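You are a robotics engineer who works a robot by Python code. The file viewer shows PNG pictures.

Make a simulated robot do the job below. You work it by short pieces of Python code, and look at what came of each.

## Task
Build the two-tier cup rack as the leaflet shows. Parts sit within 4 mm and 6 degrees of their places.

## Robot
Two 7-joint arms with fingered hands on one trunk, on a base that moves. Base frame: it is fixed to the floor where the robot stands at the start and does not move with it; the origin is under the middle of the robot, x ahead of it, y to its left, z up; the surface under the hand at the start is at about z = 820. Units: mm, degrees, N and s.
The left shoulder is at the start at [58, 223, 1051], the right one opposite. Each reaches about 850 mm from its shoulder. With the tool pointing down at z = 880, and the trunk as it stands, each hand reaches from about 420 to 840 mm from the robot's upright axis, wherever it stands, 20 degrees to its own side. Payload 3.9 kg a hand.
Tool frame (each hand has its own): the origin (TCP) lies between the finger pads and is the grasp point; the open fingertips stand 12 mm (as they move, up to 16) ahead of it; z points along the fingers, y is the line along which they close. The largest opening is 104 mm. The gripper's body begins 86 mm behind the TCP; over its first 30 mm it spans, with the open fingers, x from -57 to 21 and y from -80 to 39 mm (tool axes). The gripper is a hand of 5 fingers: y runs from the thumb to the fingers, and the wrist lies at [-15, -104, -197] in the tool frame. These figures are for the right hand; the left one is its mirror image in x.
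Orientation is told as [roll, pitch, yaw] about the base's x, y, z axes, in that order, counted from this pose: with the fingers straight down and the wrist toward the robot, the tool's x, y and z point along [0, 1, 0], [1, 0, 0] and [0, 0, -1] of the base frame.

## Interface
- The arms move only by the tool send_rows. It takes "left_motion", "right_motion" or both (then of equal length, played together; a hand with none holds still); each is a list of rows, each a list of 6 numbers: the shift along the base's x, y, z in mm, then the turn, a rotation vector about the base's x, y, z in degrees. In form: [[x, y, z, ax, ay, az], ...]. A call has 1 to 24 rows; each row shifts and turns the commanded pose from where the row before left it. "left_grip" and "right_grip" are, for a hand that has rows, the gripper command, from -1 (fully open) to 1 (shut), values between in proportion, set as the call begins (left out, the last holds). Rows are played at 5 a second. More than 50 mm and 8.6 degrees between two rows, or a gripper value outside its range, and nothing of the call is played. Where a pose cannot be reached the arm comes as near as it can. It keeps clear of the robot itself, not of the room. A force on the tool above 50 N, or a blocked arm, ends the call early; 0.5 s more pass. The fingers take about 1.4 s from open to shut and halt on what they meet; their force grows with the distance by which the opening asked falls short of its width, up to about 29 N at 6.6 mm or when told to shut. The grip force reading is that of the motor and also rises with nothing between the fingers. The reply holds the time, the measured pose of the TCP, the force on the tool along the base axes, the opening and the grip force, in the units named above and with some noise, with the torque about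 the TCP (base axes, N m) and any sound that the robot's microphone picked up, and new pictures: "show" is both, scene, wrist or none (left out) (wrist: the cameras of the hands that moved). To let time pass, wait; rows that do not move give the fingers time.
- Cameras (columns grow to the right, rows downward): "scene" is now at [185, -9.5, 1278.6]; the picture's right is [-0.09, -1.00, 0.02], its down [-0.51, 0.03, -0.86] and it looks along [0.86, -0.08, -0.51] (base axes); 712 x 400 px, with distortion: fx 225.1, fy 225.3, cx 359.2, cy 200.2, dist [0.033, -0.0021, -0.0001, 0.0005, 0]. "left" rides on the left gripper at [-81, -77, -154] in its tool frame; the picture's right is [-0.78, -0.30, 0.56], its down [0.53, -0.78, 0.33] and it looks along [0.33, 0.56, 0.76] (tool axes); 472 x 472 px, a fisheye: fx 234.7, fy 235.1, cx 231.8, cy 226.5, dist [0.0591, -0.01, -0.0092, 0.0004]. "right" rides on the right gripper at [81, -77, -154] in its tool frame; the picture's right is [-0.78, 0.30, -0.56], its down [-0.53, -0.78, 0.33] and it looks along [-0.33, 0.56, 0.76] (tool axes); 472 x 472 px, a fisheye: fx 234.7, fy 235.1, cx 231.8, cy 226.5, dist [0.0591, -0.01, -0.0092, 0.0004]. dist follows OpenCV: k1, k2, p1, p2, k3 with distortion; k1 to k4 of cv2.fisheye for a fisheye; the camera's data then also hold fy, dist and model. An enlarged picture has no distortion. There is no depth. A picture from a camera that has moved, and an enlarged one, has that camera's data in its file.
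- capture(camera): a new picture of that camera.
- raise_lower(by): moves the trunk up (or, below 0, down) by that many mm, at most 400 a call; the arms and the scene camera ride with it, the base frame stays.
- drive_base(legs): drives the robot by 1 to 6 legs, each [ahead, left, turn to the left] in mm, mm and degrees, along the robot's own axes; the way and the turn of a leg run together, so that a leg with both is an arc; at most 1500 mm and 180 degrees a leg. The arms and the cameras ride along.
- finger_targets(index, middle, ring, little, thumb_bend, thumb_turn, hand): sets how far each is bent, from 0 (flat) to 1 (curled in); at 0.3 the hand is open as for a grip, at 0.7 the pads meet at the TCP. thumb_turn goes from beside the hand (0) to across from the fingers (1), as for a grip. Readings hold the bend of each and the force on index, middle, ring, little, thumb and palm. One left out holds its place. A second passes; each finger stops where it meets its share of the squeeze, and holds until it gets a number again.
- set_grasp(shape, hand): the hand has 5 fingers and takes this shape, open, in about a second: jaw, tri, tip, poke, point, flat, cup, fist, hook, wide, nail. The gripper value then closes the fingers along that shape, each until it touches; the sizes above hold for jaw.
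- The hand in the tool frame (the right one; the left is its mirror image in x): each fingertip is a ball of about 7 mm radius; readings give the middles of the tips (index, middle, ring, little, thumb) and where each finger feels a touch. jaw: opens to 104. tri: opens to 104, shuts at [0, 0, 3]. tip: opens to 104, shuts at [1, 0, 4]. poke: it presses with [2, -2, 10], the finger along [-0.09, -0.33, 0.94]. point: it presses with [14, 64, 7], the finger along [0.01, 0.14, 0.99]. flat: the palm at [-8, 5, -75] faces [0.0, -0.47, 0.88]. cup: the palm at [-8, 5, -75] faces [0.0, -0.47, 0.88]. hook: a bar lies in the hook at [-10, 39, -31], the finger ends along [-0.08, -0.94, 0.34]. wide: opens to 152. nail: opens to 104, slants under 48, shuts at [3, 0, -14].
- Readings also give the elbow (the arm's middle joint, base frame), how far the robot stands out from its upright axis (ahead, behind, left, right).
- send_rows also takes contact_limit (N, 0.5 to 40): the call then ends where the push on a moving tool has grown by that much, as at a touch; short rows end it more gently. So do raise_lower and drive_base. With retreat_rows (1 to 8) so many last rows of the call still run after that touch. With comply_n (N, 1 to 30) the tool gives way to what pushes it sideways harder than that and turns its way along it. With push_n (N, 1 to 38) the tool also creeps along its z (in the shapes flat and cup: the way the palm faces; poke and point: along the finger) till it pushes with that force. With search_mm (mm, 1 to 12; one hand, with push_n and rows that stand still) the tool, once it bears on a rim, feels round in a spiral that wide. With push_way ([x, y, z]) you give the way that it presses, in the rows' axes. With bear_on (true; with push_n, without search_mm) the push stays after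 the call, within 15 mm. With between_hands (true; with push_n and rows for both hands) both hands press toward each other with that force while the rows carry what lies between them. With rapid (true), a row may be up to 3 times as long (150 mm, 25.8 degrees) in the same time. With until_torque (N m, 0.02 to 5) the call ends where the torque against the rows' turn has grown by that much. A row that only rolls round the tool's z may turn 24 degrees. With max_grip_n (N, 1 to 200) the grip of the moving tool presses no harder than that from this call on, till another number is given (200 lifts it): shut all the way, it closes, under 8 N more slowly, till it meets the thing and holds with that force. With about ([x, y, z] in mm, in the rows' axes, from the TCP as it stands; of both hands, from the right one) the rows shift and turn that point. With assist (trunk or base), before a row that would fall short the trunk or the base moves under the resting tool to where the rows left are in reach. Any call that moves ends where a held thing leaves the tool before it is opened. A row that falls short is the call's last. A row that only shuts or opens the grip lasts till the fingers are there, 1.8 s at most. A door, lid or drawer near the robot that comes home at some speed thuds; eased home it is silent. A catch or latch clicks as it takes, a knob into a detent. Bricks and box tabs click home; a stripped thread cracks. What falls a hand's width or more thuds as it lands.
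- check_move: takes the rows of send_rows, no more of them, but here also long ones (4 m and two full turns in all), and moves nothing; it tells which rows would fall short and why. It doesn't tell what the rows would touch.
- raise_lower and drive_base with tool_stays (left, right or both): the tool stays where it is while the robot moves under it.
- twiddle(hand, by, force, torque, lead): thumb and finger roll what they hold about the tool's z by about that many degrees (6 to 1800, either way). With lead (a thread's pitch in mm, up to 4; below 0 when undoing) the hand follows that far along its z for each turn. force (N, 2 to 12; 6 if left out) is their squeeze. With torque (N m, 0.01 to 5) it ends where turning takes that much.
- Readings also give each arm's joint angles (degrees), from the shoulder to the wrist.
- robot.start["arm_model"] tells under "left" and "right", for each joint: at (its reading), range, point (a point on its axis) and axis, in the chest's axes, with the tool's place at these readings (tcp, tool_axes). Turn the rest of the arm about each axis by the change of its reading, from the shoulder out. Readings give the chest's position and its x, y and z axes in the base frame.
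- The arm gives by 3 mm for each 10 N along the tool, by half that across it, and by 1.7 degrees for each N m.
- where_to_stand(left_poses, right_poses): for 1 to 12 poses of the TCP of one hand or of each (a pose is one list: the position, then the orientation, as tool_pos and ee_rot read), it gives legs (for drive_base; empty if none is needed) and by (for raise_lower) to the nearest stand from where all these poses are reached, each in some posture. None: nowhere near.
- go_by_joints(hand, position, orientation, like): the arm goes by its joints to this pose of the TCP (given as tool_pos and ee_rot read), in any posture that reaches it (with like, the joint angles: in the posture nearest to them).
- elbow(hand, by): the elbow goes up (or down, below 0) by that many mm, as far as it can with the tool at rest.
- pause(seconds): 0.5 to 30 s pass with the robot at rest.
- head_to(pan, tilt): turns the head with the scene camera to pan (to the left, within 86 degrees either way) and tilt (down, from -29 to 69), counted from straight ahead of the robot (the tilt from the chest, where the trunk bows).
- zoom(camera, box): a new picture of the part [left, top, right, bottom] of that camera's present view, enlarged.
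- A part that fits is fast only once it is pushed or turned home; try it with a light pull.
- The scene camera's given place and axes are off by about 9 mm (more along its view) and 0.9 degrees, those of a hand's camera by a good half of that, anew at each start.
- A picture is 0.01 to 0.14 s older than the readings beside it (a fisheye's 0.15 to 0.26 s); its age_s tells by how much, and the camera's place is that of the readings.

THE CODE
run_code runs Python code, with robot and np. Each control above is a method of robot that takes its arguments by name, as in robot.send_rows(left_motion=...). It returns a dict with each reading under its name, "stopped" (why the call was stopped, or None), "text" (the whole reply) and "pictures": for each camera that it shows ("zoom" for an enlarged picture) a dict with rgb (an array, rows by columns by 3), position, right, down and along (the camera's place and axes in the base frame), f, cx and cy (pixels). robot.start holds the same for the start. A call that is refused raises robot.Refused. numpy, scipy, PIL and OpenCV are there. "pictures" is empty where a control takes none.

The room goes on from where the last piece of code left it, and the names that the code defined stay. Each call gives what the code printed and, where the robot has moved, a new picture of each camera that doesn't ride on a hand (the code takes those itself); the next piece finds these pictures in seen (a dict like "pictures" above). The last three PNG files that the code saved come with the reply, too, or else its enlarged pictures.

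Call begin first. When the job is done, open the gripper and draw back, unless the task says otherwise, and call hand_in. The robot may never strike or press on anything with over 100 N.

Request:
begin()

```text
The code runs in /workdir/runs/start0.
time_s: 0.0
left_tool_pos: [548.7, 265.2, 1039.7]
left_ee_rot: [-0.1, 0.1, 0.0]
left_force: [0.5, -0.6, 0.0]
left_moment: [0.01, -0.01, -0.03]
left_grip_width: 103.7
left_finger_force: 0.1
left_shape: jaw
left_bend: [0.3, 0.3, 0.3, 0.3, 0.3, 0.97]
left_finger forces: [0.1, 0.0, 0.0, 0.1, 0.1, 0.1]
left_fingertips: [[-6.0, 57.9, 3.0], [10.5, 59.3, 4.5], [28.7, 60.5, -0.1], [42.9, 57.3, -18.7], [0.0, -59.3, 2.8]]
left_joint angles: [88.2, 42.3, -35.8, 101.1, 58.0, -110.2, 36.2]
left_elbow: [305.9, 434.7, 1017.5]
right_tool_pos: [529.0, -225.9, 1008.2]
right_ee_rot: [0.0, 0.0, 0.0]
right_force: [0.9, -0.4, -1.3]
right_moment: [0.02, 0.06, 0.01]
right_grip_width: 103.4
right_finger_force: 0.1
right_shape: jaw
right_bend: [0.3, 0.3, 0.3, 0.3, 0.3, 0.97]
right_finger forces: [0.1, 0.1, 0.1, 0.1, 0.0, 0.0]
right_fingertips: [[6.4, 57.9, 2.8], [-11.3, 58.9, 4.4], [-28.3, 59.3, 0.1], [-43.0, 56.7, -19.1], [0.0, -59.4, 2.6]]
right_joint angles: [91.3, 46.4, -48.2, 109.5, -116.6, 104.1, -131.5]
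right_elbow: [295.3, -449.5, 1026.8]
trunk travel left (down, up): [-175.0, 216.0]
robot x, y, heading: [2.3, -1.3, 0.2]
stands out: [626.0, 423.0, 515.0, 530.0]
chest position: [21.9, 0.7, 1055.6]
chest axes: [[0.9857, 0.0, -0.1688], [0.0, 1.0, 0.0], [0.1688, 0.0, 0.9857]]
head pan, tilt: [-5.2, 21.0]
at 0 s; pictures: scene
```

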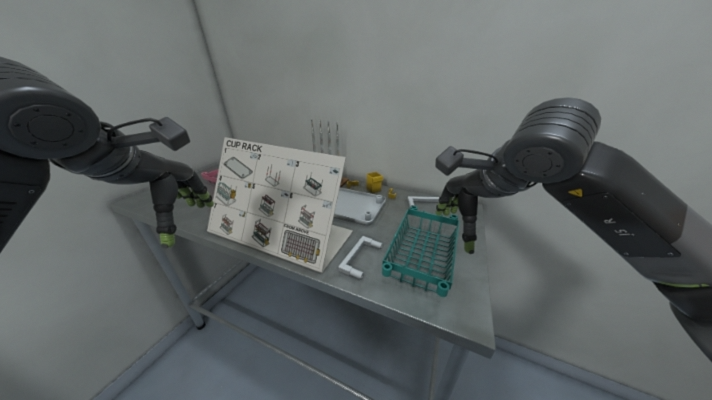

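```python
import time
from PIL import Image
def save(p,name):
    Image.fromarray(p['rgb']).save(name)
print(robot.start.keys())
r=robot.zoom(camera='scene',box=[200,130,350,280])
print(r['text'])
p=r['pictures']['zoom']; print(p['rgb'].shape, {k:v for k,v in p.items() if k!='rgb'})
save(p,'z1.png')
r=robot.zoom(camera='scene',box=[300,110,500,310])
save(r['pictures']['zoom'],'z2.png')
```

```text
dict_keys(['stopped', 'text', 'time_s', 'left_tool_pos', 'left_ee_rot', 'left_force', 'left_moment', 'left_grip_width', 'left_finger_force', 'left_shape', 'left_bend', 'left_finger forces', 'left_fingertips', 'left_joint angles', 'left_elbow', 'right_tool_pos', 'right_ee_rot', 'right_force', 'right_moment', 'right_grip_width', 'right_finger_force', 'right_shape', 'right_bend', 'right_finger forces', 'right_fingertips', 'right_joint angles', 'right_elbow', 'trunk travel left (down, up)', 'robot x, y, heading', 'stands out', 'chest position', 'chest axes', 'head pan, tilt', 'pictures', 'arm_model'])
2.66 times; it has an f, cx and cy of its own
(398, 712, 3) {'position': array([ 185. ,   -9.5, 1278.6]), 'right': array([-0.0895, -0.9959,  0.0154]), 'down': array([-0.5096,  0.0325, -0.8598]), 'along': array([ 0.8558, -0.0848, -0.5104]), 'f': 599.5, 'cx': 577.1, 'cy': 186.1, 'age_s': 0.04}
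at 0 s; pictures: z1.png, z2.png
```

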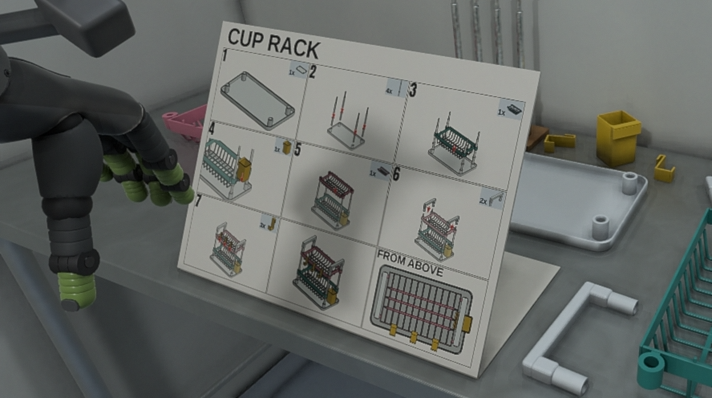

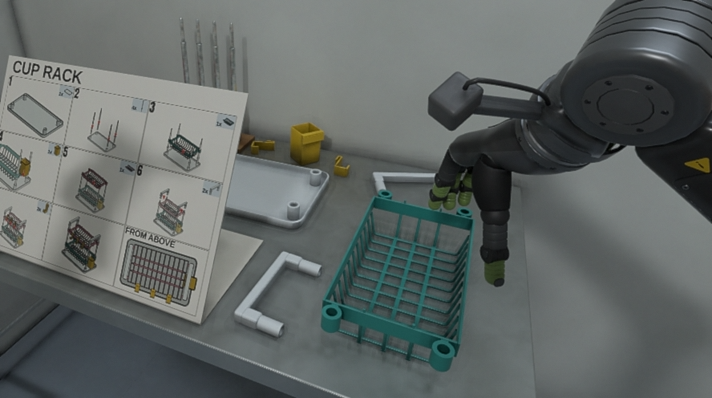

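```python
def Z(box,name,cam='scene'):
    r=robot.zoom(camera=cam,box=box)
    p=r['pictures']['zoom']; save(p,name); return p
Z([212,140,300,190],'z1.png')
Z([255,150,345,205],'z2.png')
Z([205,170,295,225],'z3.png')
```

```text
at 0 s; pictures: z1.png, z2.png, z3.png
```

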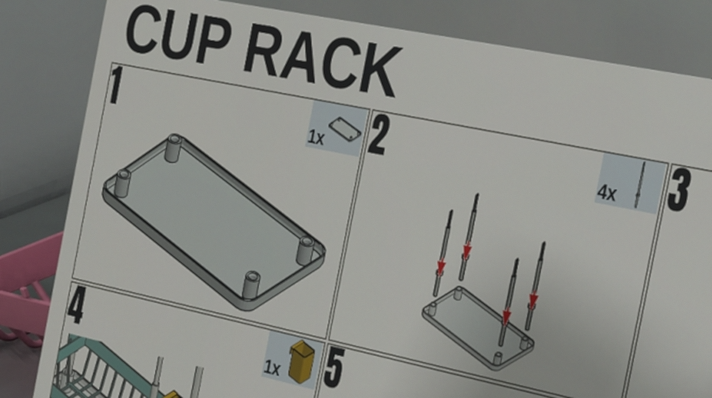

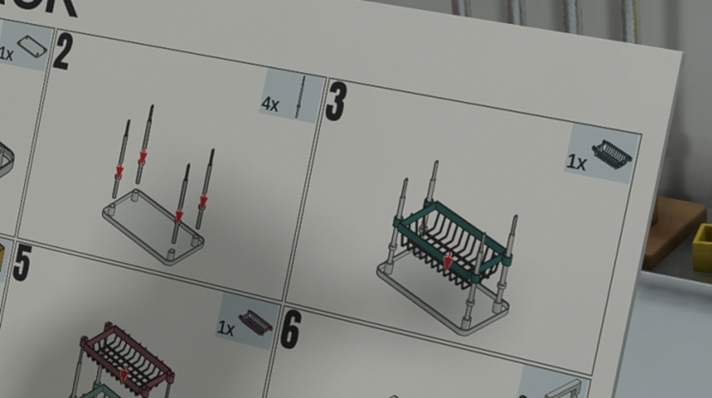

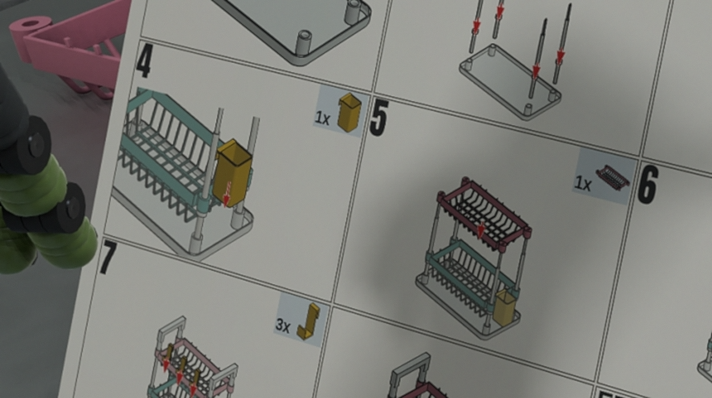

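```python
Z([283,190,341,238],'z1.png')
Z([207,200,285,255],'z2.png')
Z([272,220,332,272],'z3.png')
```

```text
at 0 s; pictures: z1.png, z2.png, z3.png
```

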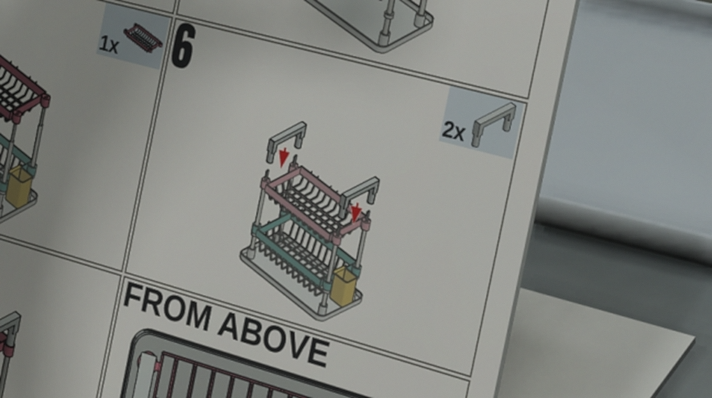

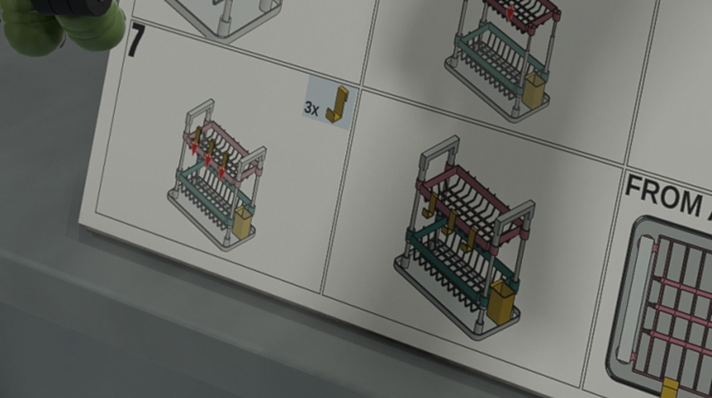

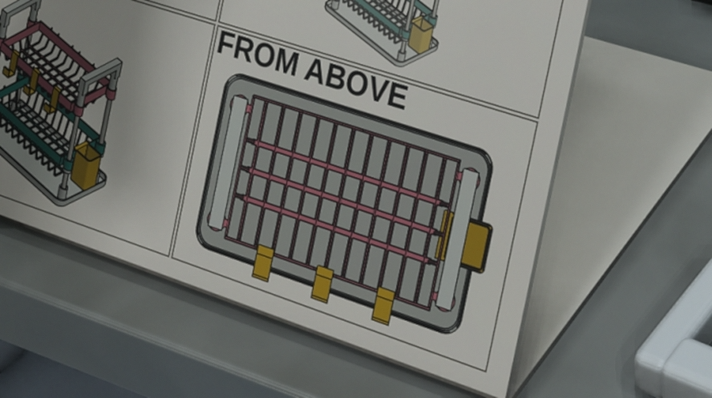

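```python
for c in ['left','right']:
    r=robot.capture(camera=c)
    p=r['pictures'][c]; save(p,c+'.png'); print({k:v for k,v in p.items() if k!='rgb'})
print(robot.start['arm_model'])
print({k:v for k,v in robot.start['pictures']['scene'].items() if k!='rgb'})
Z([90,100,250,260],'z3.png')
```

```text
{'position': array([ 471.9,  182.5, 1194.8]), 'right': array([-0.296 , -0.7763, -0.5565]), 'down': array([-0.7775,  0.5342, -0.3317]), 'along': array([ 0.5549,  0.3345, -0.7617]), 'f': 234.7, 'cx': 231.8, 'cy': 226.5, 'fy': 235.1, 'dist': array([ 0.0591, -0.01  , -0.0092,  0.0004]), 'model': 'fisheye', 'age_s': 0.208}
{'position': array([ 450.9, -143.8, 1164.6]), 'right': array([ 0.2963, -0.7763,  0.5564]), 'down': array([-0.7772, -0.5346, -0.3319]), 'along': array([ 0.5551, -0.3342, -0.7617]), 'f': 234.7, 'cx': 231.8, 'cy': 226.5, 'fy': 235.1, 'dist': array([ 0.0591, -0.01  , -0.0092,  0.0004]), 'model': 'fisheye', 'age_s': 0.234}
{'left': {'at': [88.2, 42.27, -35.82, 101.05, 58.03, -110.18, 36.17], 'range': [[-66.0, 170.0], [-23.0, 147.0], [-147.0, 147.0], [2.0, 144.0], [-164.0, 164.0], [-115.0, 115.0], [-172.0, 172.0]], 'point': [[37.5, 153.5, 0.3], [37.5, 223.0, 0.3], [110.2, 289.1, -1.8], [288.2, 434.7, 9.3], [330.2, 392.6, 88.2], [385.2, 278.7, 250.3], [425.3, 278.7, 212.7]], 'axis': [[0.0, -1.0, 0.0], [0.0291, 0.0, 0.9996], [-0.7397, -0.6726, 0.0215], [0.5281, -0.6, -0.6008], [-0.2675, 0.554, -0.7884], [-0.4041, -0.8073, -0.4301], [-0.7288, -0.0001, 0.6847]], 'slides': [False, False, False, False, False, False, False], 'tcp': [521.6, 263.7, 73.7], 'tool_axes': [[-0.0001, 1.0, 0.0], [0.9855, 0.0001, 0.17], [0.17, 0.0, -0.9855]]}, 'right': {'at': [91.28, 46.44, -48.17, 109.52, -116.59, 104.09, -131.53], 'range': [[-66.0, 170.0], [-23.0, 147.0], [-147.0, 147.0], [2.0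, 144.0], [-164.0, 164.0], [-115.0, 115.0], [-172.0, 172.0]], 'point': [[37.5, -153.6, 0.3], [37.5, -223.1, 0.3], [105.2, -294.3, 2.0], [273.7, -450.2, 19.5], [315.6, -390.2, 85.8], [369.7, -240.9, 216.5], [409.8, -240.9, 178.8]], 'axis': [[0.0, -1.0, 0.0], [0.0246, 0.0, -0.9997], [0.6889, -0.7246, 0.0169], [-0.5015, -0.4597, 0.7329], [0.263, 0.7261, 0.6353], [-0.5126, 0.663, -0.5456], [0.7288, 0.0, -0.6848]], 'slides': [False, False, False, False, False, False, False], 'tcp': [506.1, -225.9, 39.8], 'tool_axes': [[0.0, 1.0, 0.0], [0.9855, 0.0, 0.1699], [0.1699, 0.0, -0.9855]]}}
{'position': array([ 185. ,   -9.5, 1278.6]), 'right': array([-0.0895, -0.9959,  0.0154]), 'down': array([-0.5096,  0.0325, -0.8598]), 'along': array([ 0.8558, -0.0848, -0.5104]), 'f': 225.1, 'cx': 359.2, 'cy': 200.2, 'fy': 225.3, 'dist': array([ 0.033 , -0.0021, -0.0001,  0.0005,  0.    ]), 'model': 'radial', 'age_s': 0.04}
at 0 s; pictures: left.png, right.png, z3.png
```

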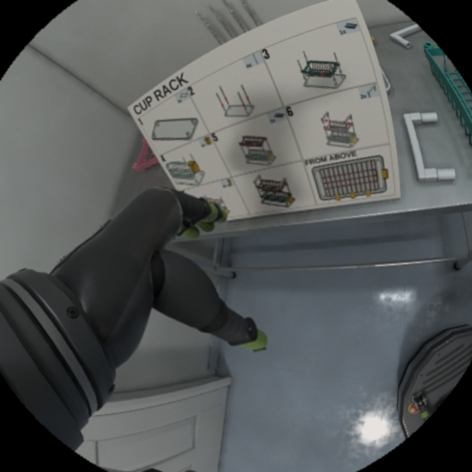

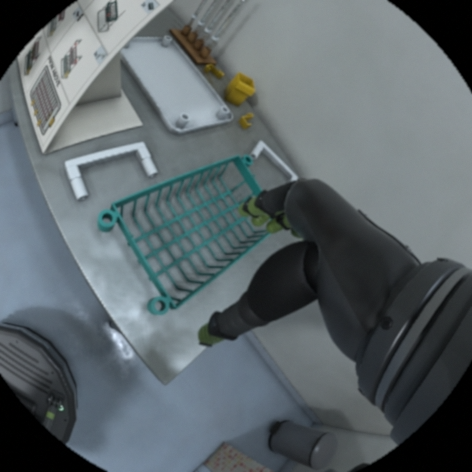

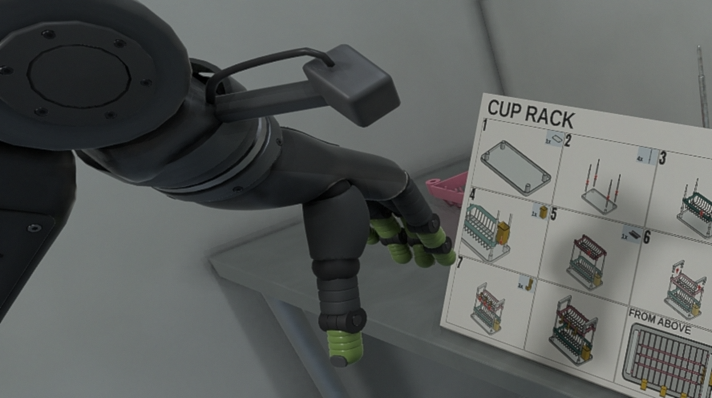

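```python
import cv2
from scipy.spatial.transform import Rotation as Rot
np.set_printoptions(precision=1,suppress=True,linewidth=160)
def ray(p,uv):
    uv=np.array(uv,float).reshape(-1,1,2)
    K=np.array([[p['f'],0,p['cx']],[0,p.get('fy',p['f']),p['cy']],[0,0,1.]])
    m=p.get('model')
    if m=='fisheye': n=cv2.fisheye.undistortPoints(uv,K,np.array(p['dist'],float))
    elif m=='radial': n=cv2.undistortPoints(uv,K,np.array(p['dist'],float))
    else: n=cv2.undistortPoints(uv,K,None)
    n=n.reshape(-1,2)
    R=np.array([p['right'],p['down'],p['along']]).T
    d=np.c_[n,np.ones(len(n))]@R.T
    return d/np.linalg.norm(d,axis=1,keepdims=True)
def onz(p,uv,z):
    d=ray(p,uv); o=np.array(p['position'])
    return o+d*((z-o[2])/d[:,2:3])
def proj(p,X):
    X=np.array(X,float).reshape(-1,3)
    R=np.array([p['right'],p['down'],p['along']])
    c=(X-p['position'])@R.T
    K=np.array([[p['f'],0,p['cx']],[0,p.get('fy',p['f']),p['cy']],[0,0,1.]])
    m=p.get('model')
    if m=='fisheye':
        r=np.hypot(c[:,0],c[:,1]); th=np.arctan2(r,c[:,2]); k=p['dist']
        td=th*(1+k[0]*th**2+k[1]*th**4+k[2]*th**6+k[3]*th**8)
        s=td/np.maximum(r,1e-9)
        return np.c_[K[0,0]*c[:,0]*s+K[0,2],K[1,1]*c[:,1]*s+K[1,2]]
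    d=np.array(p['dist'],float) if m=='radial' else None
    return cv2.projectPoints(c.reshape(-1,1,3),np.zeros(3),np.zeros(3),K,d)[0].reshape(-1,2)
def tri(obs):
    A=np.zeros((3,3)); b=np.zeros(3); L=[]
    for p,uv in obs:
        d=ray(p,uv)[0]; o=np.array(p['position']); M=np.eye(3)-np.outer(d,d); A+=M; b+=M@o; L.append((M,o))
    X=np.linalg.solve(A,b)
    return X,[round(float(np.linalg.norm(M@(X-o))),1) for M,o in L]
S0=robot.start['pictures']['scene']
for n,uv in dict(tblFR=(494,349),tblFL=(110,203),tblBR=(485,205),leafL=(207,232),leafR=(322,272),leafB=(353,231),trayFR=(370,224),trayBR=(387,196),green1=(387,272),green2=(443,294),green3=(413,215),hand1a=(360,277),hand1b=(381,247),cup=(374,191),pink=(208,190)).items():
    print(n,onz(S0,uv,820)[0])
```

```text
tblFR [ 391.2 -290.   820. ]
tblFL [992. 829. 820.]
tblBR [ 886.6 -569.3  820. ]
leafL [789.8 408.7 820. ]
leafR [598.6  42.7 820. ]
leafB [760.6 -48.1 820. ]
trayFR [ 794.3 -108.1  820. ]
trayBR [ 980.5 -203.5  820. ]
green1 [ 585.8 -125.1  820. ]
green2 [ 512.1 -243.5  820. ]
green3 [ 837.4 -270.2  820. ]
hand1a [575.  -53.6 820. ]
hand1b [ 679.8 -125.8  820. ]
cup [1026.9 -156.1  820. ]
pink [1076.9  536.4  820. ]
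at 0 s; pictures: none, as the robot has not moved
```

```python
r=robot.raise_lower(by=210); print(r['text'])
r=robot.head_to(pan=0,tilt=35); print(r['text'])
S1=r['pictures']['scene']
for c in ['left','right']:
    r=robot.capture(camera=c)
    p=r['pictures'][c]; save(p,c+'.png')
```

```text
time_s: 3.2
left_tool_pos: [549.7, 264.4, 1250.3]
left_ee_rot: [0.0, -0.2, 0.0]
left_force: [0.0, 0.0, 0.6]
left_moment: [-0.01, 0.0, 0.0]
left_grip_width: 103.7
left_finger_force: 0.1
left_shape: jaw
left_bend: [0.3, 0.3, 0.3, 0.3, 0.3, 0.97]
left_finger forces: [0.0, 0.0, 0.0, 0.1, 0.0, 0.2]
left_fingertips: [[-6.0, 57.9, 3.0], [10.5, 59.3, 4.5], [28.7, 60.5, -0.1], [42.9, 57.3, -18.7], [0.0, -59.3, 2.8]]
left_joint angles: [75.7, 34.2, -30.6, 91.2, 47.3, -108.9, 27.3]
left_elbow: [285.5, 398.6, 1218.9]
right_tool_pos: [529.5, -225.8, 1219.0]
right_ee_rot: [0.0, -0.1, 0.0]
right_force: [-0.7, 0.0, 0.1]
right_moment: [-0.02, 0.04, 0.04]
right_grip_width: 103.4
right_finger_force: 0.1
right_shape: jaw
right_bend: [0.3, 0.3, 0.3, 0.3, 0.3, 0.97]
right_finger forces: [0.0, 0.1, 0.0, 0.0, 0.0, 0.0]
right_fingertips: [[6.4, 57.9, 2.8], [-11.3, 58.9, 4.4], [-28.3, 59.3, 0.1], [-43.0, 56.7, -19.1], [0.0, -59.4, 2.6]]
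right_joint angles: [89.8, 46.5, -62.7, 99.9, -114.8, 92.6, -133.3]
right_elbow: [249.9, -449.1, 1278.1]
trunk travel left (down, up): [-385.0, 6.0]
robot x, y, heading: [2.3, -1.3, 0.2]
stands out: [626.0, 305.0, 477.0, 526.0]
chest position: [-26.9, 0.5, 1269.8]
chest axes: [[1.0, 0.0, -0.0025], [0.0, 1.0, 0.0001], [0.0025, -0.0001, 1.0]]
head pan, tilt: [-5.2, 21.0]
time_s: 4.3
left_tool_pos: [550.1, 264.3, 1250.6]
left_ee_rot: [0.0, -0.2, 0.0]
left_force: [0.3, 0.2, 0.3]
left_moment: [-0.01, 0.01, -0.04]
left_grip_width: 103.7
left_finger_force: 0.0
left_shape: jaw
left_bend: [0.3, 0.3, 0.3, 0.3, 0.3, 0.97]
left_finger forces: [0.1, 0.1, 0.0, 0.1, 0.0, 0.0]
left_fingertips: [[-6.0, 57.9, 3.0], [10.5, 59.3, 4.5], [28.7, 60.5, -0.1], [42.9, 57.3, -18.7], [0.0, -59.3, 2.8]]
left_joint angles: [75.8, 34.2, -30.6, 91.1, 47.3, -108.9, 27.2]
left_elbow: [281.9, 401.3, 1221.1]
right_tool_pos: [529.0, -225.9, 1218.5]
right_ee_rot: [0.0, -0.2, 0.0]
right_force: [-0.1, -0.1, 0.1]
right_moment: [-0.01, 0.01, 0.03]
right_grip_width: 103.4
right_finger_force: 0.1
right_shape: jaw
right_bend: [0.3, 0.3, 0.3, 0.3, 0.3, 0.97]
right_finger forces: [0.0, 0.0, 0.1, 0.0, 0.0, 0.0]
right_fingertips: [[6.4, 57.9, 2.8], [-11.3, 58.9, 4.4], [-28.3, 59.3, 0.1], [-43.0, 56.7, -19.1], [0.0, -59.4, 2.6]]
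right_joint angles: [89.8, 46.4, -62.7, 99.9, -114.8, 92.6, -133.3]
right_elbow: [249.9, -449.1, 1278.1]
trunk travel left (down, up): [-385.0, 6.0]
robot x, y, heading: [2.3, -1.3, 0.2]
stands out: [626.0, 305.0, 477.0, 526.0]
chest position: [-27.0, 0.5, 1269.8]
chest axes: [[1.0, 0.0, -0.0025], [0.0, 1.0, 0.0001], [0.0025, -0.0001, 1.0]]
head pan, tilt: [0.0, 35.0]
at 4 s; pictures: scene, left.png, right.png
```

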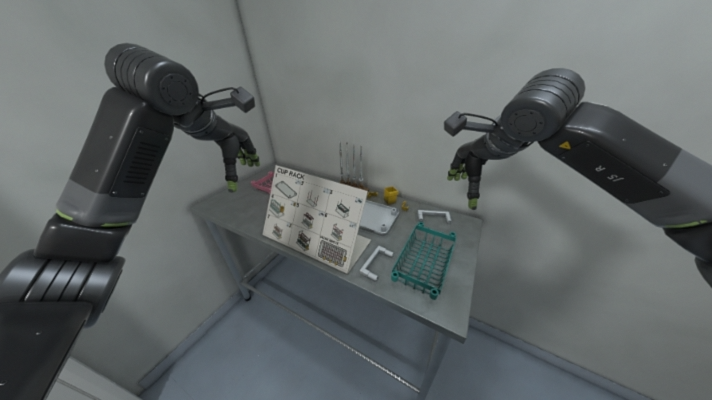

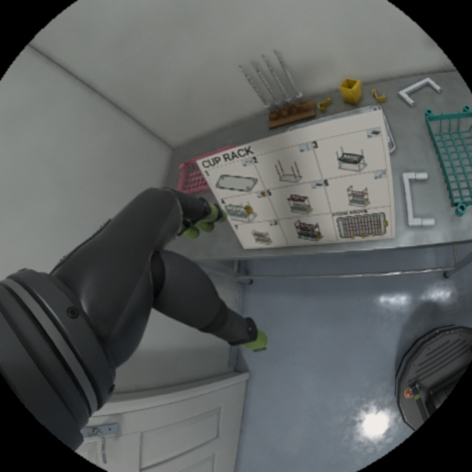

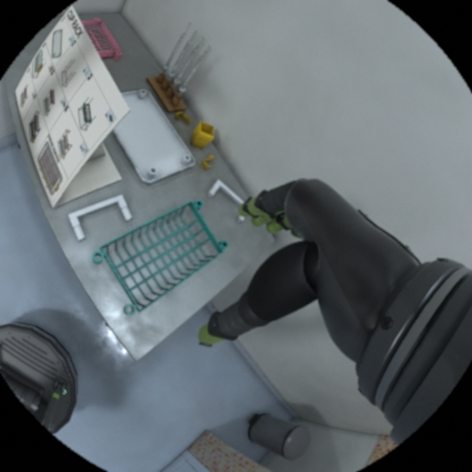

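```python
SL=robot.head_to(pan=70,tilt=45)['pictures']['scene']; save(SL,'a.png')
SR=robot.head_to(pan=-70,tilt=45)['pictures']['scene']; save(SR,'b.png')
SD=robot.head_to(pan=-10,tilt=60)['pictures']['scene']; save(SD,'c.png')
```

```text
at 10 s; pictures: scene, a.png, b.png, c.png
```

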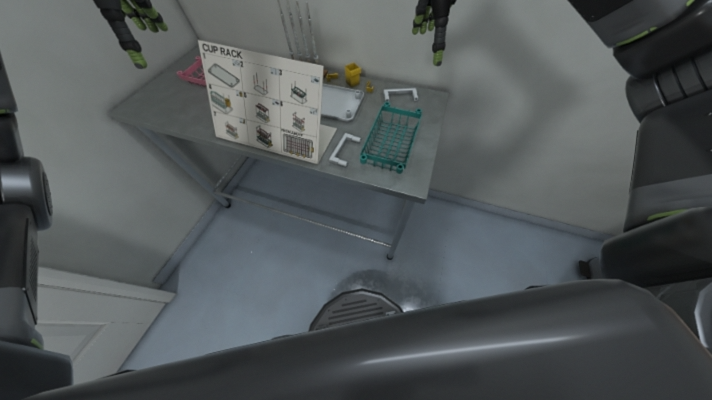

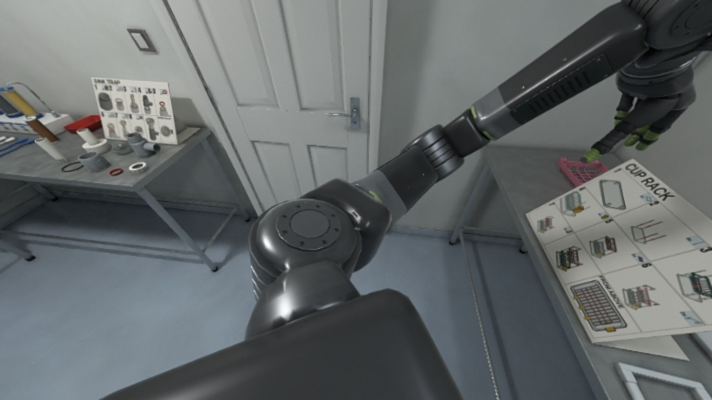

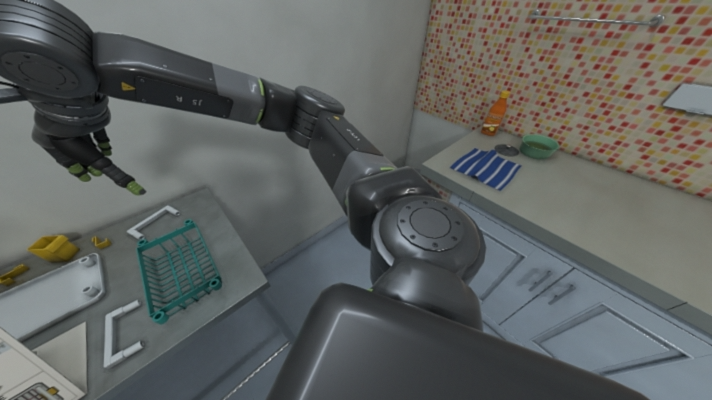

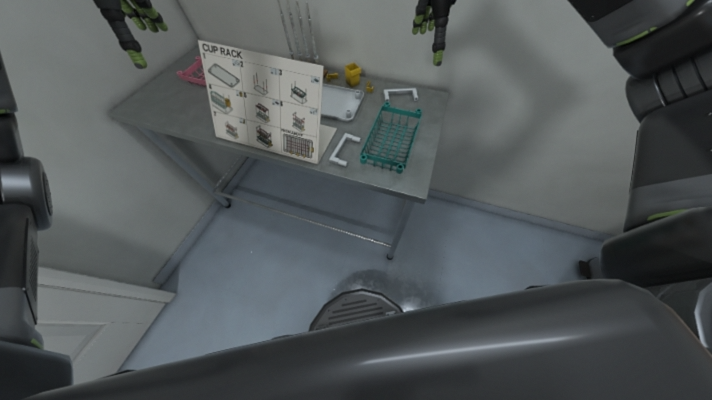

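```python
print('FR',tri([(S0,(494,350)),(S1,(466,338)),(SD,(426,199))]))
print('FL',tri([(S0,(110,203)),(S1,(189,206)),(SD,(109,112))]))
print('BR',tri([(S0,(485,205)),(S1,(483,220)),(SD,(448,92))]))
print('leafTL',tri([(S0,(225,138)),(S1,(276,165)),(SD,(198,40))]))
print('leafTR',tri([(S0,(345,157)),(S1,(367,191)),(SD,(323,66))]))
print('leafBR',tri([(S0,(322,272)),(S1,(347,274)),(SD,(318,164))]))
print('leafBL',tri([(S0,(207,232)),(S1,(262,235)),(SD,(215,137))]))
for n,uv in dict(FR=(426,199),FL=(109,112),BR=(448,92)).items(): print(n,onz(SD,uv,820))
for n,uv in dict(legR=(390,258),legL=(226,205),wall1=(155,285),wall2=(215,205),wall3=(432,200),wall4=(600,238),base=(360,290)).items(): print(n,onz(SD,uv,0))
```

```text
FR (array([ 394.4, -295.4,  810.6]), [0.8, 2.0, 1.8])
FL (array([1021.7,  860.9,  802.5]), [0.8, 0.5, 0.8])
BR (array([ 854.2, -536.9,  848. ]), [6.6, 3.8, 7.9])
leafTL (array([ 938.8,  345.5, 1073.4]), [0.4, 2.1, 2.5])
leafTR (array([ 725.3,  -25.3, 1083.2]), [0.2, 1.0, 1.2])
leafBR (array([577.7,  41. , 842.5]), [1.0, 0.6, 0.5])
leafBL (array([806.6, 422.2, 806.5]), [1.5, 2.2, 3.4])
FR [[ 391.  -290.2  820. ]]
FL [[995.9 838.4 820. ]]
BR [[ 898.  -556.4  820. ]]
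legR [[ 429.  -279.5    0. ]]
legL [[1016.   805.1    0. ]]
wall1 [[ 522.9 1148.3    0. ]]
wall2 [[1029.6  882.2    0. ]]
wall3 [[ 796.7 -690.3    0. ]]
wall4 [[  331.9 -1669.7     0. ]]
base [[272.3 -54.3   0. ]]
at 10 s; pictures: none, as the robot has not moved
```

```python
TH=np.radians(-28.2); O=np.array([391.,-290,0])
RT=Rot.from_euler('z',TH).as_matrix()
def W(p): return np.array(p,float)@RT.T+O      # table -> world
def T(p): return (np.array(p,float)-O)@RT      # world -> table
r=robot.drive_base(legs=[[0,0,-28.4]],contact_limit=15); print(r['robot x, y, heading'],r['stopped'])
x,y,h=r['robot x, y, heading']; print(T([x,y,0]))
d=np.array([-390,250,0])-T([x,y,0])
r=robot.drive_base(legs=[[float(d[0]),float(d[1]),0]]); print(r['text'])
S2=robot.head_to(pan=10,tilt=45)['pictures']['scene']
for c in ['left','right']:
    p=robot.capture(camera=c)['pictures'][c]; save(p,c+'.png')
Z([230,80,480,260],'z.png')
```

```text
[-0.5, -1.2, -28.3] None
[-481.5   69.5    0. ]
time_s: 17.2
left_tool_pos: [774.7, 83.8, 1249.6]
left_ee_rot: [0.0, -0.2, -28.6]
left_force: [-0.2, 0.1, -0.3]
left_moment: [0.01, -0.02, 0.0]
left_grip_width: 103.7
left_finger_force: 0.1
left_shape: jaw
left_bend: [0.3, 0.3, 0.3, 0.3, 0.3, 0.97]
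left_finger forces: [0.0, 0.0, 0.1, 0.0, 0.1, 0.0]
left_fingertips: [[-6.0, 57.9, 3.0], [10.5, 59.3, 4.5], [28.7, 60.5, -0.1], [42.9, 57.3, -18.7], [0.0, -59.3, 2.8]]
left_joint angles: [75.8, 34.2, -30.6, 91.2, 47.4, -108.9, 27.3]
left_elbow: [606.5, 329.6, 1220.2]
right_tool_pos: [521.2, -336.6, 1220.0]
right_ee_rot: [-0.1, -0.2, -28.6]
right_force: [0.9, -0.8, 0.2]
right_moment: [0.02, 0.0, 0.02]
right_grip_width: 103.4
right_finger_force: 0.0
right_shape: jaw
right_bend: [0.3, 0.3, 0.3, 0.3, 0.3, 0.97]
right_finger forces: [0.1, 0.1, 0.0, 0.0, 0.0, 0.1]
right_fingertips: [[6.4, 57.9, 2.8], [-11.3, 58.9, 4.4], [-28.3, 59.3, 0.1], [-43.0, 56.7, -19.1], [0.0, -59.4, 2.6]]
right_joint angles: [89.9, 46.5, -62.7, 99.9, -114.7, 92.6, -133.3]
right_elbow: [167.5, -399.0, 1281.6]
trunk travel left (down, up): [-385.0, 7.0]
robot x, y, heading: [163.4, 116.2, -28.6]
stands out: [626.0, 305.0, 478.0, 526.0]
chest position: [142.1, 125.0, 1270.3]
chest axes: [[0.8785, -0.4777, -0.0025], [0.4777, 0.8785, -0.0001], [0.0022, -0.0011, 1.0]]
head pan, tilt: [-9.9, 60.0]
at 18 s; pictures: scene, left.png, right.png, z.png
```

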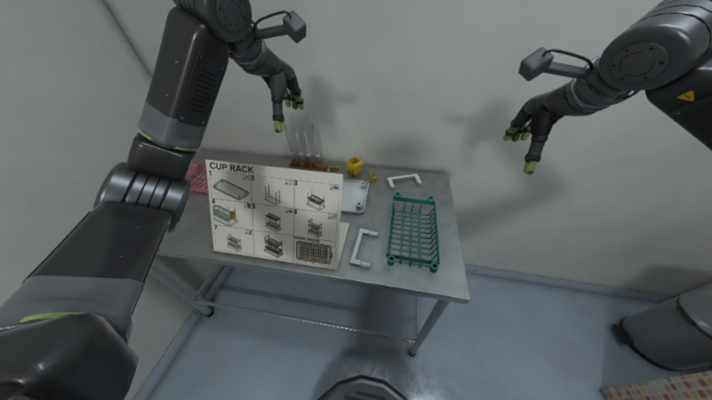

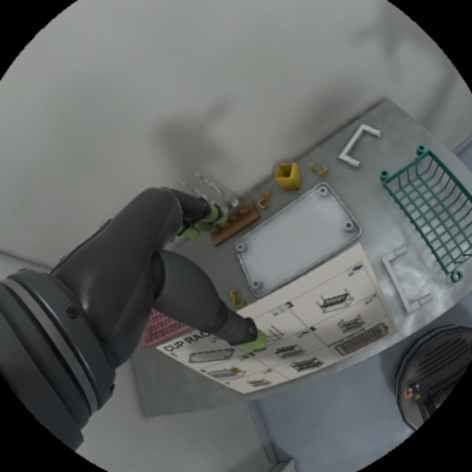

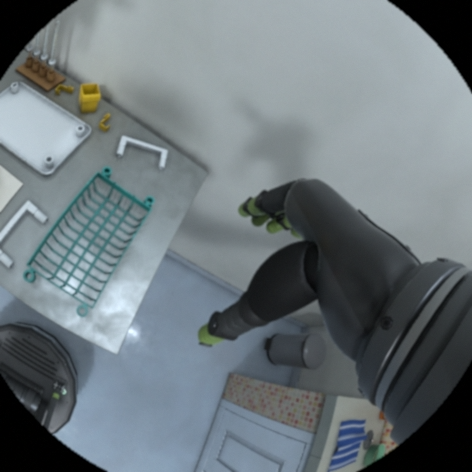

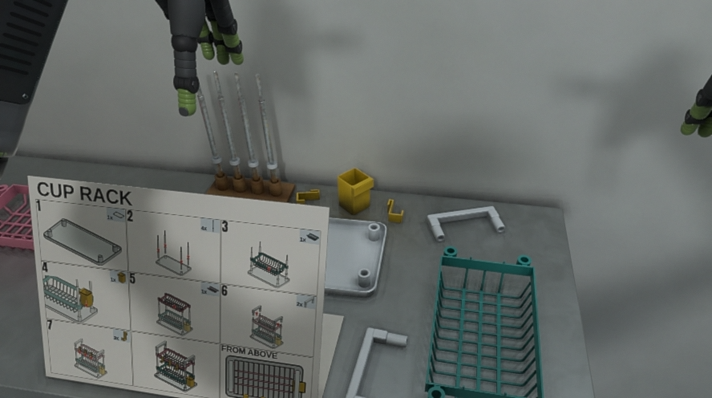

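```python
A1=Z([210,150,390,330],'z1.png','left')
A2=Z([275,100,385,185],'z2.png','scene')
A3=Z([0,0,140,140],'z3.png','right')
print(A1['rgb'].shape, A1['f'])
```

```text
(472, 472, 3) 507.2
at 18 s; pictures: z1.png, z2.png, z3.png
```

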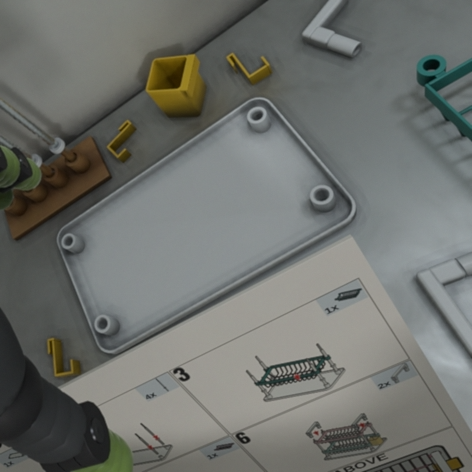

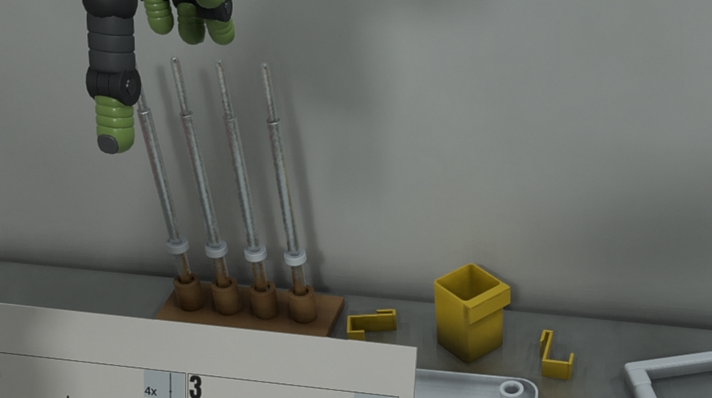

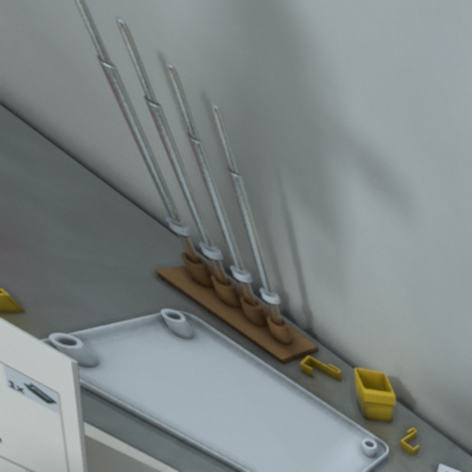

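```python
R0=np.array([[0,1,0],[1,0,0],[0,0,-1.]]).T
def rpy2R(e): return Rot.from_euler('xyz',e,degrees=True).as_matrix()@R0
def R2rpy(R): return Rot.from_matrix(R@R0.T).as_euler('xyz',degrees=True)
last=None
def state():
    global last
    last=robot.pause(seconds=0.5); return last
def pose(h,r=None):
    r=r or last
    return T(r[h+'_tool_pos']), RT.T@rpy2R(r[h+'_ee_rot'])
def Tz(p,uv,z): return T(onz(p,uv,z))
def Ttri(obs):
    X,e=tri(obs); return T(X),e
print('sockets',Tz(A1,[(258,114),(321,193),(68,241),(102,322)],850))
print('posts tops',Tz(A2,[(175,59),(220,62),(266,64)],1130))
print(Ttri([(A2,(266,64)),(A3,(215,106))]),Ttri([(A2,(220,62)),(A3,(170,66))]),Ttri([(A2,(175,59)),(A3,(120,18))]))
print('step',Ttri([(A2,(273,122)),(A3,(235,173))]),'collar',Ttri([(A2,(295,258)),(A3,(270,297))]),'sock',Ttri([(A2,(300,289)),(A3,(277,321))]))
print('BRsock',Ttri([(A2,(511,387)),(A3,(370,443)),(A1,(258,114))]))
print('BLsock',Ttri([(A3,(171,313)),(A1,(68,241))]),'FL',Ttri([(A3,(64,340)),(A1,(102,322))]))
print('green',Tz(S2,[(390,262),(433,267),(396,194),(431,198)],875))
print('hooks',Tz(A1,[(120,140),(248,68),(62,358)],828))
print('cup',Tz(A2,[(473,264),(435,278),(468,298),(503,283)],890), Tz(A2,[(468,361)],820))
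```

```text
sockets [[418.2 385.4 850. ]
 [297.  384.1 850. ]
 [414.2 669.9 850. ]
 [292.5 666.7 850. ]]
posts tops [[ 418.8  629.3 1130. ]
 [ 419.6  594.3 1130. ]
 [ 422.   559.5 1130. ]]
(array([ 525.8,  601.7, 1085.8]), [4.6, 4.6]) (array([ 527.4,  643.3, 1083.9]), [4.7, 4.7]) (array([ 528.9,  684.4, 1083.9]), [5.7, 5.7])
step (array([ 531.6,  606.2, 1031. ]), [5.2, 5.2]) collar (array([533.8, 607.2, 887.6]), [5.8, 5.8]) sock (array([535. , 607.6, 849.3]), [5.3, 5.3])
BRsock (array([435.1, 379.9, 832.8]), [5.8, 7.1, 6.8])
BLsock (array([430.7, 677.8, 832.5]), [5.2, 5.2]) FL (array([303.5, 675.2, 830.5]), [3.5, 3.5])
green [[ 44.7 232.6 875. ]
 [ 50.1 109.3 875. ]
 [340.3 230.7 875. ]
 [340.3  99.2 875. ]]
hooks [[520.2 547.6 828. ]
 [496.6 359.7 828. ]
 [285.3 746.9 828. ]]
cup [[540.2 428.7 890. ]
 [511.3 460.  890. ]
 [485.2 423.3 890. ]
 [514.1 395.1 890. ]] [[478.9 423.3 820. ]]
at 18 s; pictures: none, as the robot has not moved
```

```python
from scipy.optimize import least_squares
AM=robot.start['arm_model']
def fk_chest(h,q):
    m=AM[h]; R=np.eye(3); t=np.zeros(3); pts=[]
    for i in range(7):
        p=np.array(m['point'][i]); a=np.array(m['axis'][i]); a=a/np.linalg.norm(a)
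        pts.append(R@p+t)
        Ri=Rot.from_rotvec(a*np.radians(q[i]-m['at'][i])).as_matrix()
        t=t+R@(p-Ri@p); R=R@Ri
    return R@np.array(m['tcp'])+t, R@np.array(m['tool_axes']).T, np.array(pts)
def chest(r=None):
    r=r or last
    return T(r['chest position']), RT.T@np.array(r['chest axes']).T
def fk(h,q,ch=None):
    c,Rc=ch or chest()
    p,R,pts=fk_chest(h,q)
    return Rc@p+c, Rc@R, pts@Rc.T+c
def upd(r):
    global last
    last=r; return r
def rv(R): return Rot.from_matrix(R).as_rotvec(degrees=True)
def Rv(v): return Rot.from_rotvec(np.array(v,float),degrees=True).as_matrix()
def ori(roll=0,pitch=0,yaw=0): return rpy2R([roll,pitch,yaw])   # in table frame
def rows_for(dp,dr,step=30,astep=6,n=None):
    n=n or max(1,int(np.ceil(max(np.linalg.norm(dp)/step,np.linalg.norm(dr)/astep))))
    return [list(map(float,np.r_[RT@dp/n,RT@dr/n]))]*n
def brief(h,r=None):
    r=r or last; p,R=pose(h,r)
    print(h,'pos',p,'rpy',R2rpy(R),'F',np.array(r[h+'_force'])@RT,'w',r[h+'_grip_width'],'gf',r[h+'_finger_force'],'elb',T(r[h+'_elbow']),'q',np.round(r[h+'_joint angles']).astype(int),'STOP:'+str(r['stopped']) if r['stopped'] else '')
KEYS=None
def extra(r):
    out=[l for l in r['text'].split('\n') if not (l.startswith(('left_','right_','time_s','trunk travel','robot x','stands out','chest ','head pan')))]
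    if out: print('  >>',' | '.join(out))
def send(h,rows,grip=None,**kw):
    a={h+'_motion':rows}
    if grip is not None: a[h+'_grip']=float(grip)
    r=upd(robot.send_rows(**a,**kw)); extra(r); return r
def rel(h,dp=(0,0,0),dr=(0,0,0),step=30,astep=6,n=None,grip=None,quiet=False,**kw):
    rows=rows_for(np.array(dp,float),np.array(dr,float),step,astep,n)
    for i in range(0,len(rows),24):
        r=send(h,rows[i:i+24],grip,**kw)
        if r['stopped']: break
    if not quiet: brief(h)
    return r
def goto(h,p=None,R=None,**kw):
    p0,R0_=pose(h)
    dp=np.zeros(3) if p is None else np.array(p,float)-p0
    dr=np.zeros(3) if R is None else rv(R@R0_.T)
    return rel(h,dp,dr,**kw)
def chk(h,p,R=None):
    p0,R0_=pose(h); dp=np.array(p,float)-p0
    dr=np.zeros(3) if R is None else rv(R@R0_.T)
    rows=rows_for(dp,dr,45,8); 
    if len(rows)>24: rows=rows_for(dp,dr,n=24)
    r=robot.check_move(**{h+'_motion':rows}); print(r['text']); return r
def base():
    x,y,hd=last['robot x, y, heading']; p=T([x,y,0]); return np.array([p[0],p[1],hd-np.degrees(TH)])
state()
for h in ['left','right']:
    p,R,pts=fk(h,last[h+'_joint angles']); pp,RR=pose(h); print(p-pp,rv(R@RR.T)); print(pts); brief(h)
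rel('right',[-30,0,0]); print(base())
```

```text
[-1.  -1.9  1.8] [-0.1 -0.1  0.1]
[[-377.1  401.  1270.5]
 [-376.7  470.5 1270.5]
 [-297.5  525.3 1250.6]
 [-103.1  644.6 1219.4]
 [ -41.3  613.5 1289.9]
 [  55.4  524.2 1447.8]
 [  88.8  524.  1404.1]]
left pos [ 161.9  510.5 1249.4] rpy [ 0.1 -0.2 -0.4] F [ 0.2 -0.4  0.5] w 103.7 gf 0.1 elb [-102.9  647.9 1220.2] q [  76   34  -31   91   47 -109   27] 
[-2.2 -1.2  1.6] [ 0.1 -0.   0.2]
[[-378.9   93.9 1270.5]
 [-379.3   24.4 1270.5]
 [-312.   -47.1 1270.3]
 [-141.8 -201.9 1278.8]
 [ -75.7 -144.1 1323.8]
 [  31.6    5.1 1416.4]
 [  64.8    4.9 1372.6]]
right pos [ 139.    20.7 1217.9] rpy [-0.1 -0.2 -0.4] F [ 0.4 -0.3  0.6] w 103.4 gf 0.0 elb [-145.5 -201.7 1281.6] q [  90   46  -63  100 -115   93 -133] 
  >> right joints allow a turn about the tool's z of: [140.0, -30.0]
right pos [ 105.6   19.8 1219.4] rpy [ 0.  -0.2 -0.4] F [ 0.1  0.2 -0.4] w 103.9 gf 0.1 elb [-155.6 -215.6 1277.2] q [  90   50  -62  107 -113   95 -130] 
[-392.7  250.3   -0.4]
at 20 s; pictures: scene
```

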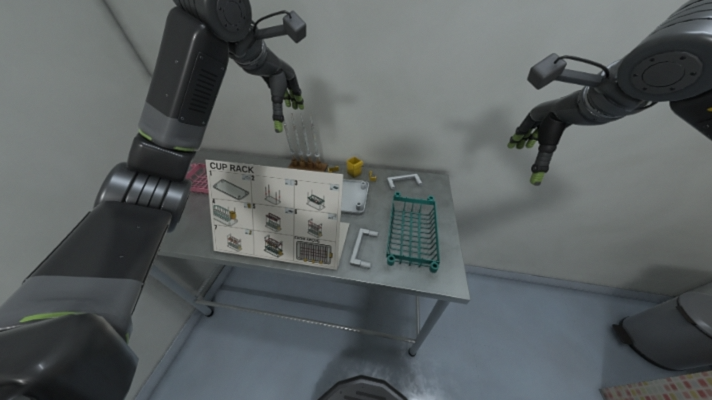

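```python
L=[]
t0=time.time()
for i in range(10):
    state(); c=robot.capture(camera='right'); p=c['pictures']['right']
    L.append(np.r_[pose('right')[0],R2rpy(pose('right')[1]),pose('left')[0],base(),T(p['position']),p['along']*57.3])
L=np.array(L); print(np.round(L,2)); print(np.array2string(L.std(0),precision=2)); print(time.time()-t0, c.keys())
```

```text
[[ 105.7   19.7 1219.4   -0.1   -0.2   -0.4  161.8  510.3 1249.5 -392.7  250.2   -0.4   29.7  101.4 1371.9   19.   -32.1  -43.5]
 [ 105.8   19.6 1219.3   -0.1   -0.2   -0.4  161.8  510.4 1249.4 -392.7  250.2   -0.4   29.8  101.4 1371.8   19.   -32.1  -43.5]
 [ 105.8   19.6 1219.3   -0.1   -0.2   -0.4  161.8  510.4 1249.5 -392.7  250.2   -0.4   29.8  101.4 1371.8   19.   -32.1  -43.5]
 [ 105.7   19.7 1219.3   -0.1   -0.2   -0.4  161.8  510.4 1249.4 -392.7  250.2   -0.4   29.8  101.4 1371.8   19.   -32.1  -43.5]
 [ 105.7   19.7 1219.3   -0.1   -0.2   -0.4  161.8  510.4 1249.5 -392.7  250.2   -0.4   29.8  101.4 1371.8   19.   -32.1  -43.5]
 [ 105.7   19.7 1219.3   -0.1   -0.2   -0.4  161.8  510.4 1249.5 -392.7  250.2   -0.4   29.8  101.4 1371.8   19.   -32.1  -43.5]
 [ 105.7   19.7 1219.3   -0.1   -0.2   -0.4  161.8  510.4 1249.4 -392.7  250.2   -0.4   29.8  101.4 1371.8   19.   -32.1  -43.5]
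 [ 105.7   19.7 1219.3   -0.1   -0.2   -0.4  161.8  510.4 1249.5 -392.7  250.2   -0.4   29.8  101.4 1371.8   19.   -32.1  -43.5]
 [ 105.7   19.7 1219.3   -0.1   -0.2   -0.4  161.8  510.4 1249.5 -392.7  250.2   -0.4   29.8  101.4 1371.8   19.   -32.1  -43.5]
 [ 105.7   19.7 1219.3   -0.1   -0.2   -0.4  161.8  510.4 1249.4 -392.7  250.2   -0.4   29.8  101.4 1371.8   19.   -32.1  -43.5]]
[0.02 0.04 0.03 0.   0.   0.   0.03 0.01 0.05 0.   0.   0.   0.03 0.01 0.03 0.   0.   0.  ]
13.527163028717041 dict_keys(['stopped', 'text', 'taken', 'pictures'])
at 25 s; pictures: scene
```

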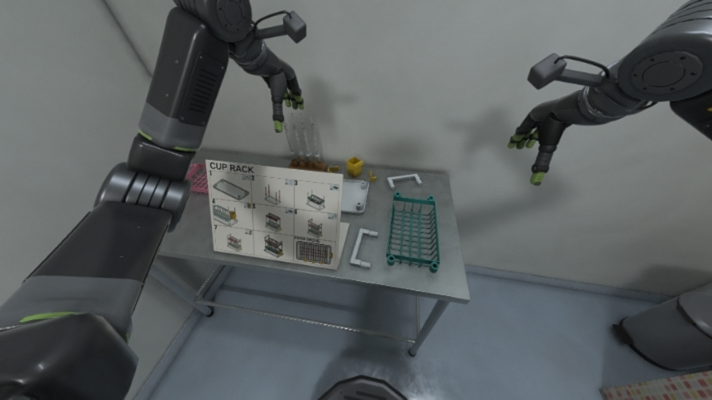

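```python
def drive_to(u,v,hd,**kw):
    b=base(); out=None
    # translate first (robot axes), then turn
    a=np.radians(b[2]); d=np.array([u-b[0],v-b[1]]); loc=[d[0]*np.cos(a)+d[1]*np.sin(a),-d[0]*np.sin(a)+d[1]*np.cos(a)]
    legs=[]
    if np.hypot(*loc)>3: legs.append([float(loc[0]),float(loc[1]),0])
    if abs(hd-b[2])>0.7: legs.append([0,0,float(hd-b[2])])
    if legs:
        r=upd(robot.drive_base(legs=legs,**kw)); extra(r); print('base',base(),r['stopped'])
        return r
drive_to(-640,250,0); drive_to(-640,590,0)
brief('left'); brief('right')
CAM={'left':dict(p=np.array([-81,-77,-154.]),R=np.array([[-0.78,-0.30,0.56],[0.53,-0.78,0.33],[0.33,0.56,0.76]]).T),
     'right':dict(p=np.array([81,-77,-154.]),R=np.array([[-0.78,0.30,-0.56],[-0.53,-0.78,0.33],[-0.33,0.56,0.76]]).T)}
for h in CAM: CAM[h]['R']=Rot.from_matrix(CAM[h]['R']).as_matrix()
def ik(h,p,R,q0=None,ch=None,w=0.02,elb=None):
    q0=np.array(last[h+'_joint angles'] if q0 is None else q0,float); rg=np.array(AM[h]['range'])
    ch=ch or chest()
    def f(q):
        pp,RR,pts=fk(h,q,ch)
        r=[pp-p,3*rv(RR@R.T),w*(q-q0)]
        if elb is not None: r.append(0.02*(pts[3]-elb))
        return np.concatenate(r)
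    s=least_squares(f,np.clip(q0,rg[:,0]+3.1,rg[:,1]-3.1),bounds=(rg[:,0]+3,rg[:,1]-3),max_nfev=60)
    return s.x,np.linalg.norm(f(s.x)[:6])
def simcam(h,p,R):
    Rc=RT@R@CAM[h]['R']
    return dict(position=W(p+R@CAM[h]['p']),right=Rc[:,0],down=Rc[:,1],along=Rc[:,2],f=234.7,fy=235.1,cx=231.8,cy=226.5,dist=[0.0591,-0.01,-0.0092,0.0004],model='fisheye')
LEAF=np.array([[169,804,1080],[169,391,1080],[22,391,815],[22,804,815.]])
rng=np.random.default_rng(1)
plans={}
for h,s in (('left',1),('right',-1)):
    P=[]; tries=0
    while len(P)<10 and tries<4000:
        tries+=1
        e=[rng.uniform(-35,35),rng.uniform(-50,10),s*rng.uniform(-65,15)]
        R=ori(*e); p=np.array([rng.uniform(-160,-40),597+s*rng.uniform(90,300),rng.uniform(1020,1220)])
        c=simcam(h,p,R); uv=proj(c,W(LEAF)); ctr=proj(c,W(LEAF.mean(0)))[0]
        x=231.8+s*(ctr[0]-231.8)
        if not(230<x<350 and 90<ctr[1]<230 and ctr[1]<x-90): continue
        if np.max(np.hypot(uv[:,0]-232,uv[:,1]-226))>235: continue
        if any(np.linalg.norm(rv(R@x_[1].T))<22 for x_ in P): continue
        q,err=ik(h,p,R)
        if err>1.5: continue
        P.append((p,R,e,q))
    plans[h]=P
    for x in P: print(h,x[0],np.array(x[2]),x[3])
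```

```text
base [-636.4  251.4   -0.2] None
base [-638.5  583.7   -0.3] None
left pos [ -89.4  846.8 1251.3] rpy [ 0.2 -0.1 -0.2] F [-0.1  0.3  0.4] w 103.7 gf 0.1 elb [-355.7  988.6 1219.8] q [  76   34  -31   91   47 -109   27] 
right pos [-143.4  358.7 1219.1] rpy [ 0.2 -0.2 -0.3] F [1.  0.3 0.8] w 103.9 gf 0.1 elb [-406.9  127.  1275.8] q [  90   50  -62  107 -113   95 -130] 
left [ -67.7  797.4 1049.8] [  0.4  -2.9 -41.4] [ 51.   33.2 -28.5  85.4  61.  -79.8 -15.8]
left [-127.9  746.5 1184.9] [-16.  -15.4  -0.6] [ 50.8  32.1 -23.  118.5  39.5 -93.2  44.6]
left [-125.6  885.9 1212.3] [ 22.  -22.  -43.1] [ 41.7  46.6  -3.8 113.8  61.6 -79.2 -17.2]
left [ -40.9  695.9 1185.3] [-12.1   6.7  12.3] [  73.3   14.8  -36.1   78.2   37.1 -103.5   50.4]
left [ -94.9  791.3 1061.3] [  1.2 -42.3 -23. ] [ 16.6  39.9 -16.8 114.1  32.1 -34.5  12.9]
left [-151.4  817.6 1170.4] [  3.  -12.5 -18.4] [ 49.9  44.3 -21.6 119.4  51.  -91.6  22.4]
left [ -52.9  877.  1024.7] [-24.7   8.4 -43.8] [ 69.9  24.  -21.1  30.   64.9 -95.9 -39.9]
left [-103.2  810.7 1197.6] [ 33.    0.3 -64.2] [ 62.4  42.1 -30.9 106.2  62.4 -86.5 -32.4]
left [ -52.   881.2 1200. ] [-11.    6.4 -19.7] [  75.    32.3  -25.    64.9   59.8 -101.1   -1.1]
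left [ -70.   851.  1023.5] [-12.6 -22.3 -36.8] [ 34.3  29.2  -0.9  80.1  73.  -74.5 -34.9]
right [ -55.6  371.3 1124.5] [32.3 -8.8 -7.6] [  64.9   54.4  -56.2   98.6 -117.6   51.6 -122.1]
right [-139.4  403.  1152.2] [ -9.9 -20.3  39.3] [  73.3   61.7  -63.9  119.2 -119.1   51.8 -158.9]
right [-133.1  408.7 1020.4] [  3.7 -26.6  12.4] [  25.7   44.9  -34.1  120.5 -161.    55.  -138.7]
right [ -55.   465.8 1216.3] [13.   1.9 -3.7] [  89.    30.5  -62.8   84.  -116.1   86.3 -124.1]
right [ -71.3  331.8 1069.5] [ 15.5 -32.2  27.3] [ 104.8   61.  -129.2   91.6 -148.4  -14.6 -106.1]
right [-102.9  456.5 1172.7] [-24.7  -1.9  47.3] [  90.5   40.4  -75.3  105.4 -118.    72.7 -169. ]
right [-105.2  309.6 1050.6] [-31.2 -38.2  59.8] [  50.5   73.1  -69.5  104.6 -144.3   -5.8 -166.2]
right [-155.5  403.1 1121.6] [14.6  8.4 25.1] [  74.    49.4  -58.3   99.4  -96.5   79.3 -153.7]
right [-111.7  488.4 1191.3] [-3.1 -4.1 18.4] [  87.7   33.7  -66.8  101.5 -119.4   85.2 -136.6]
right [-130.7  497.2 1130.1] [-30.9  -1.   19.6] [  90.1   23.6  -84.   106.  -136.1   98.8 -134.1]
at 30 s; pictures: scene
```

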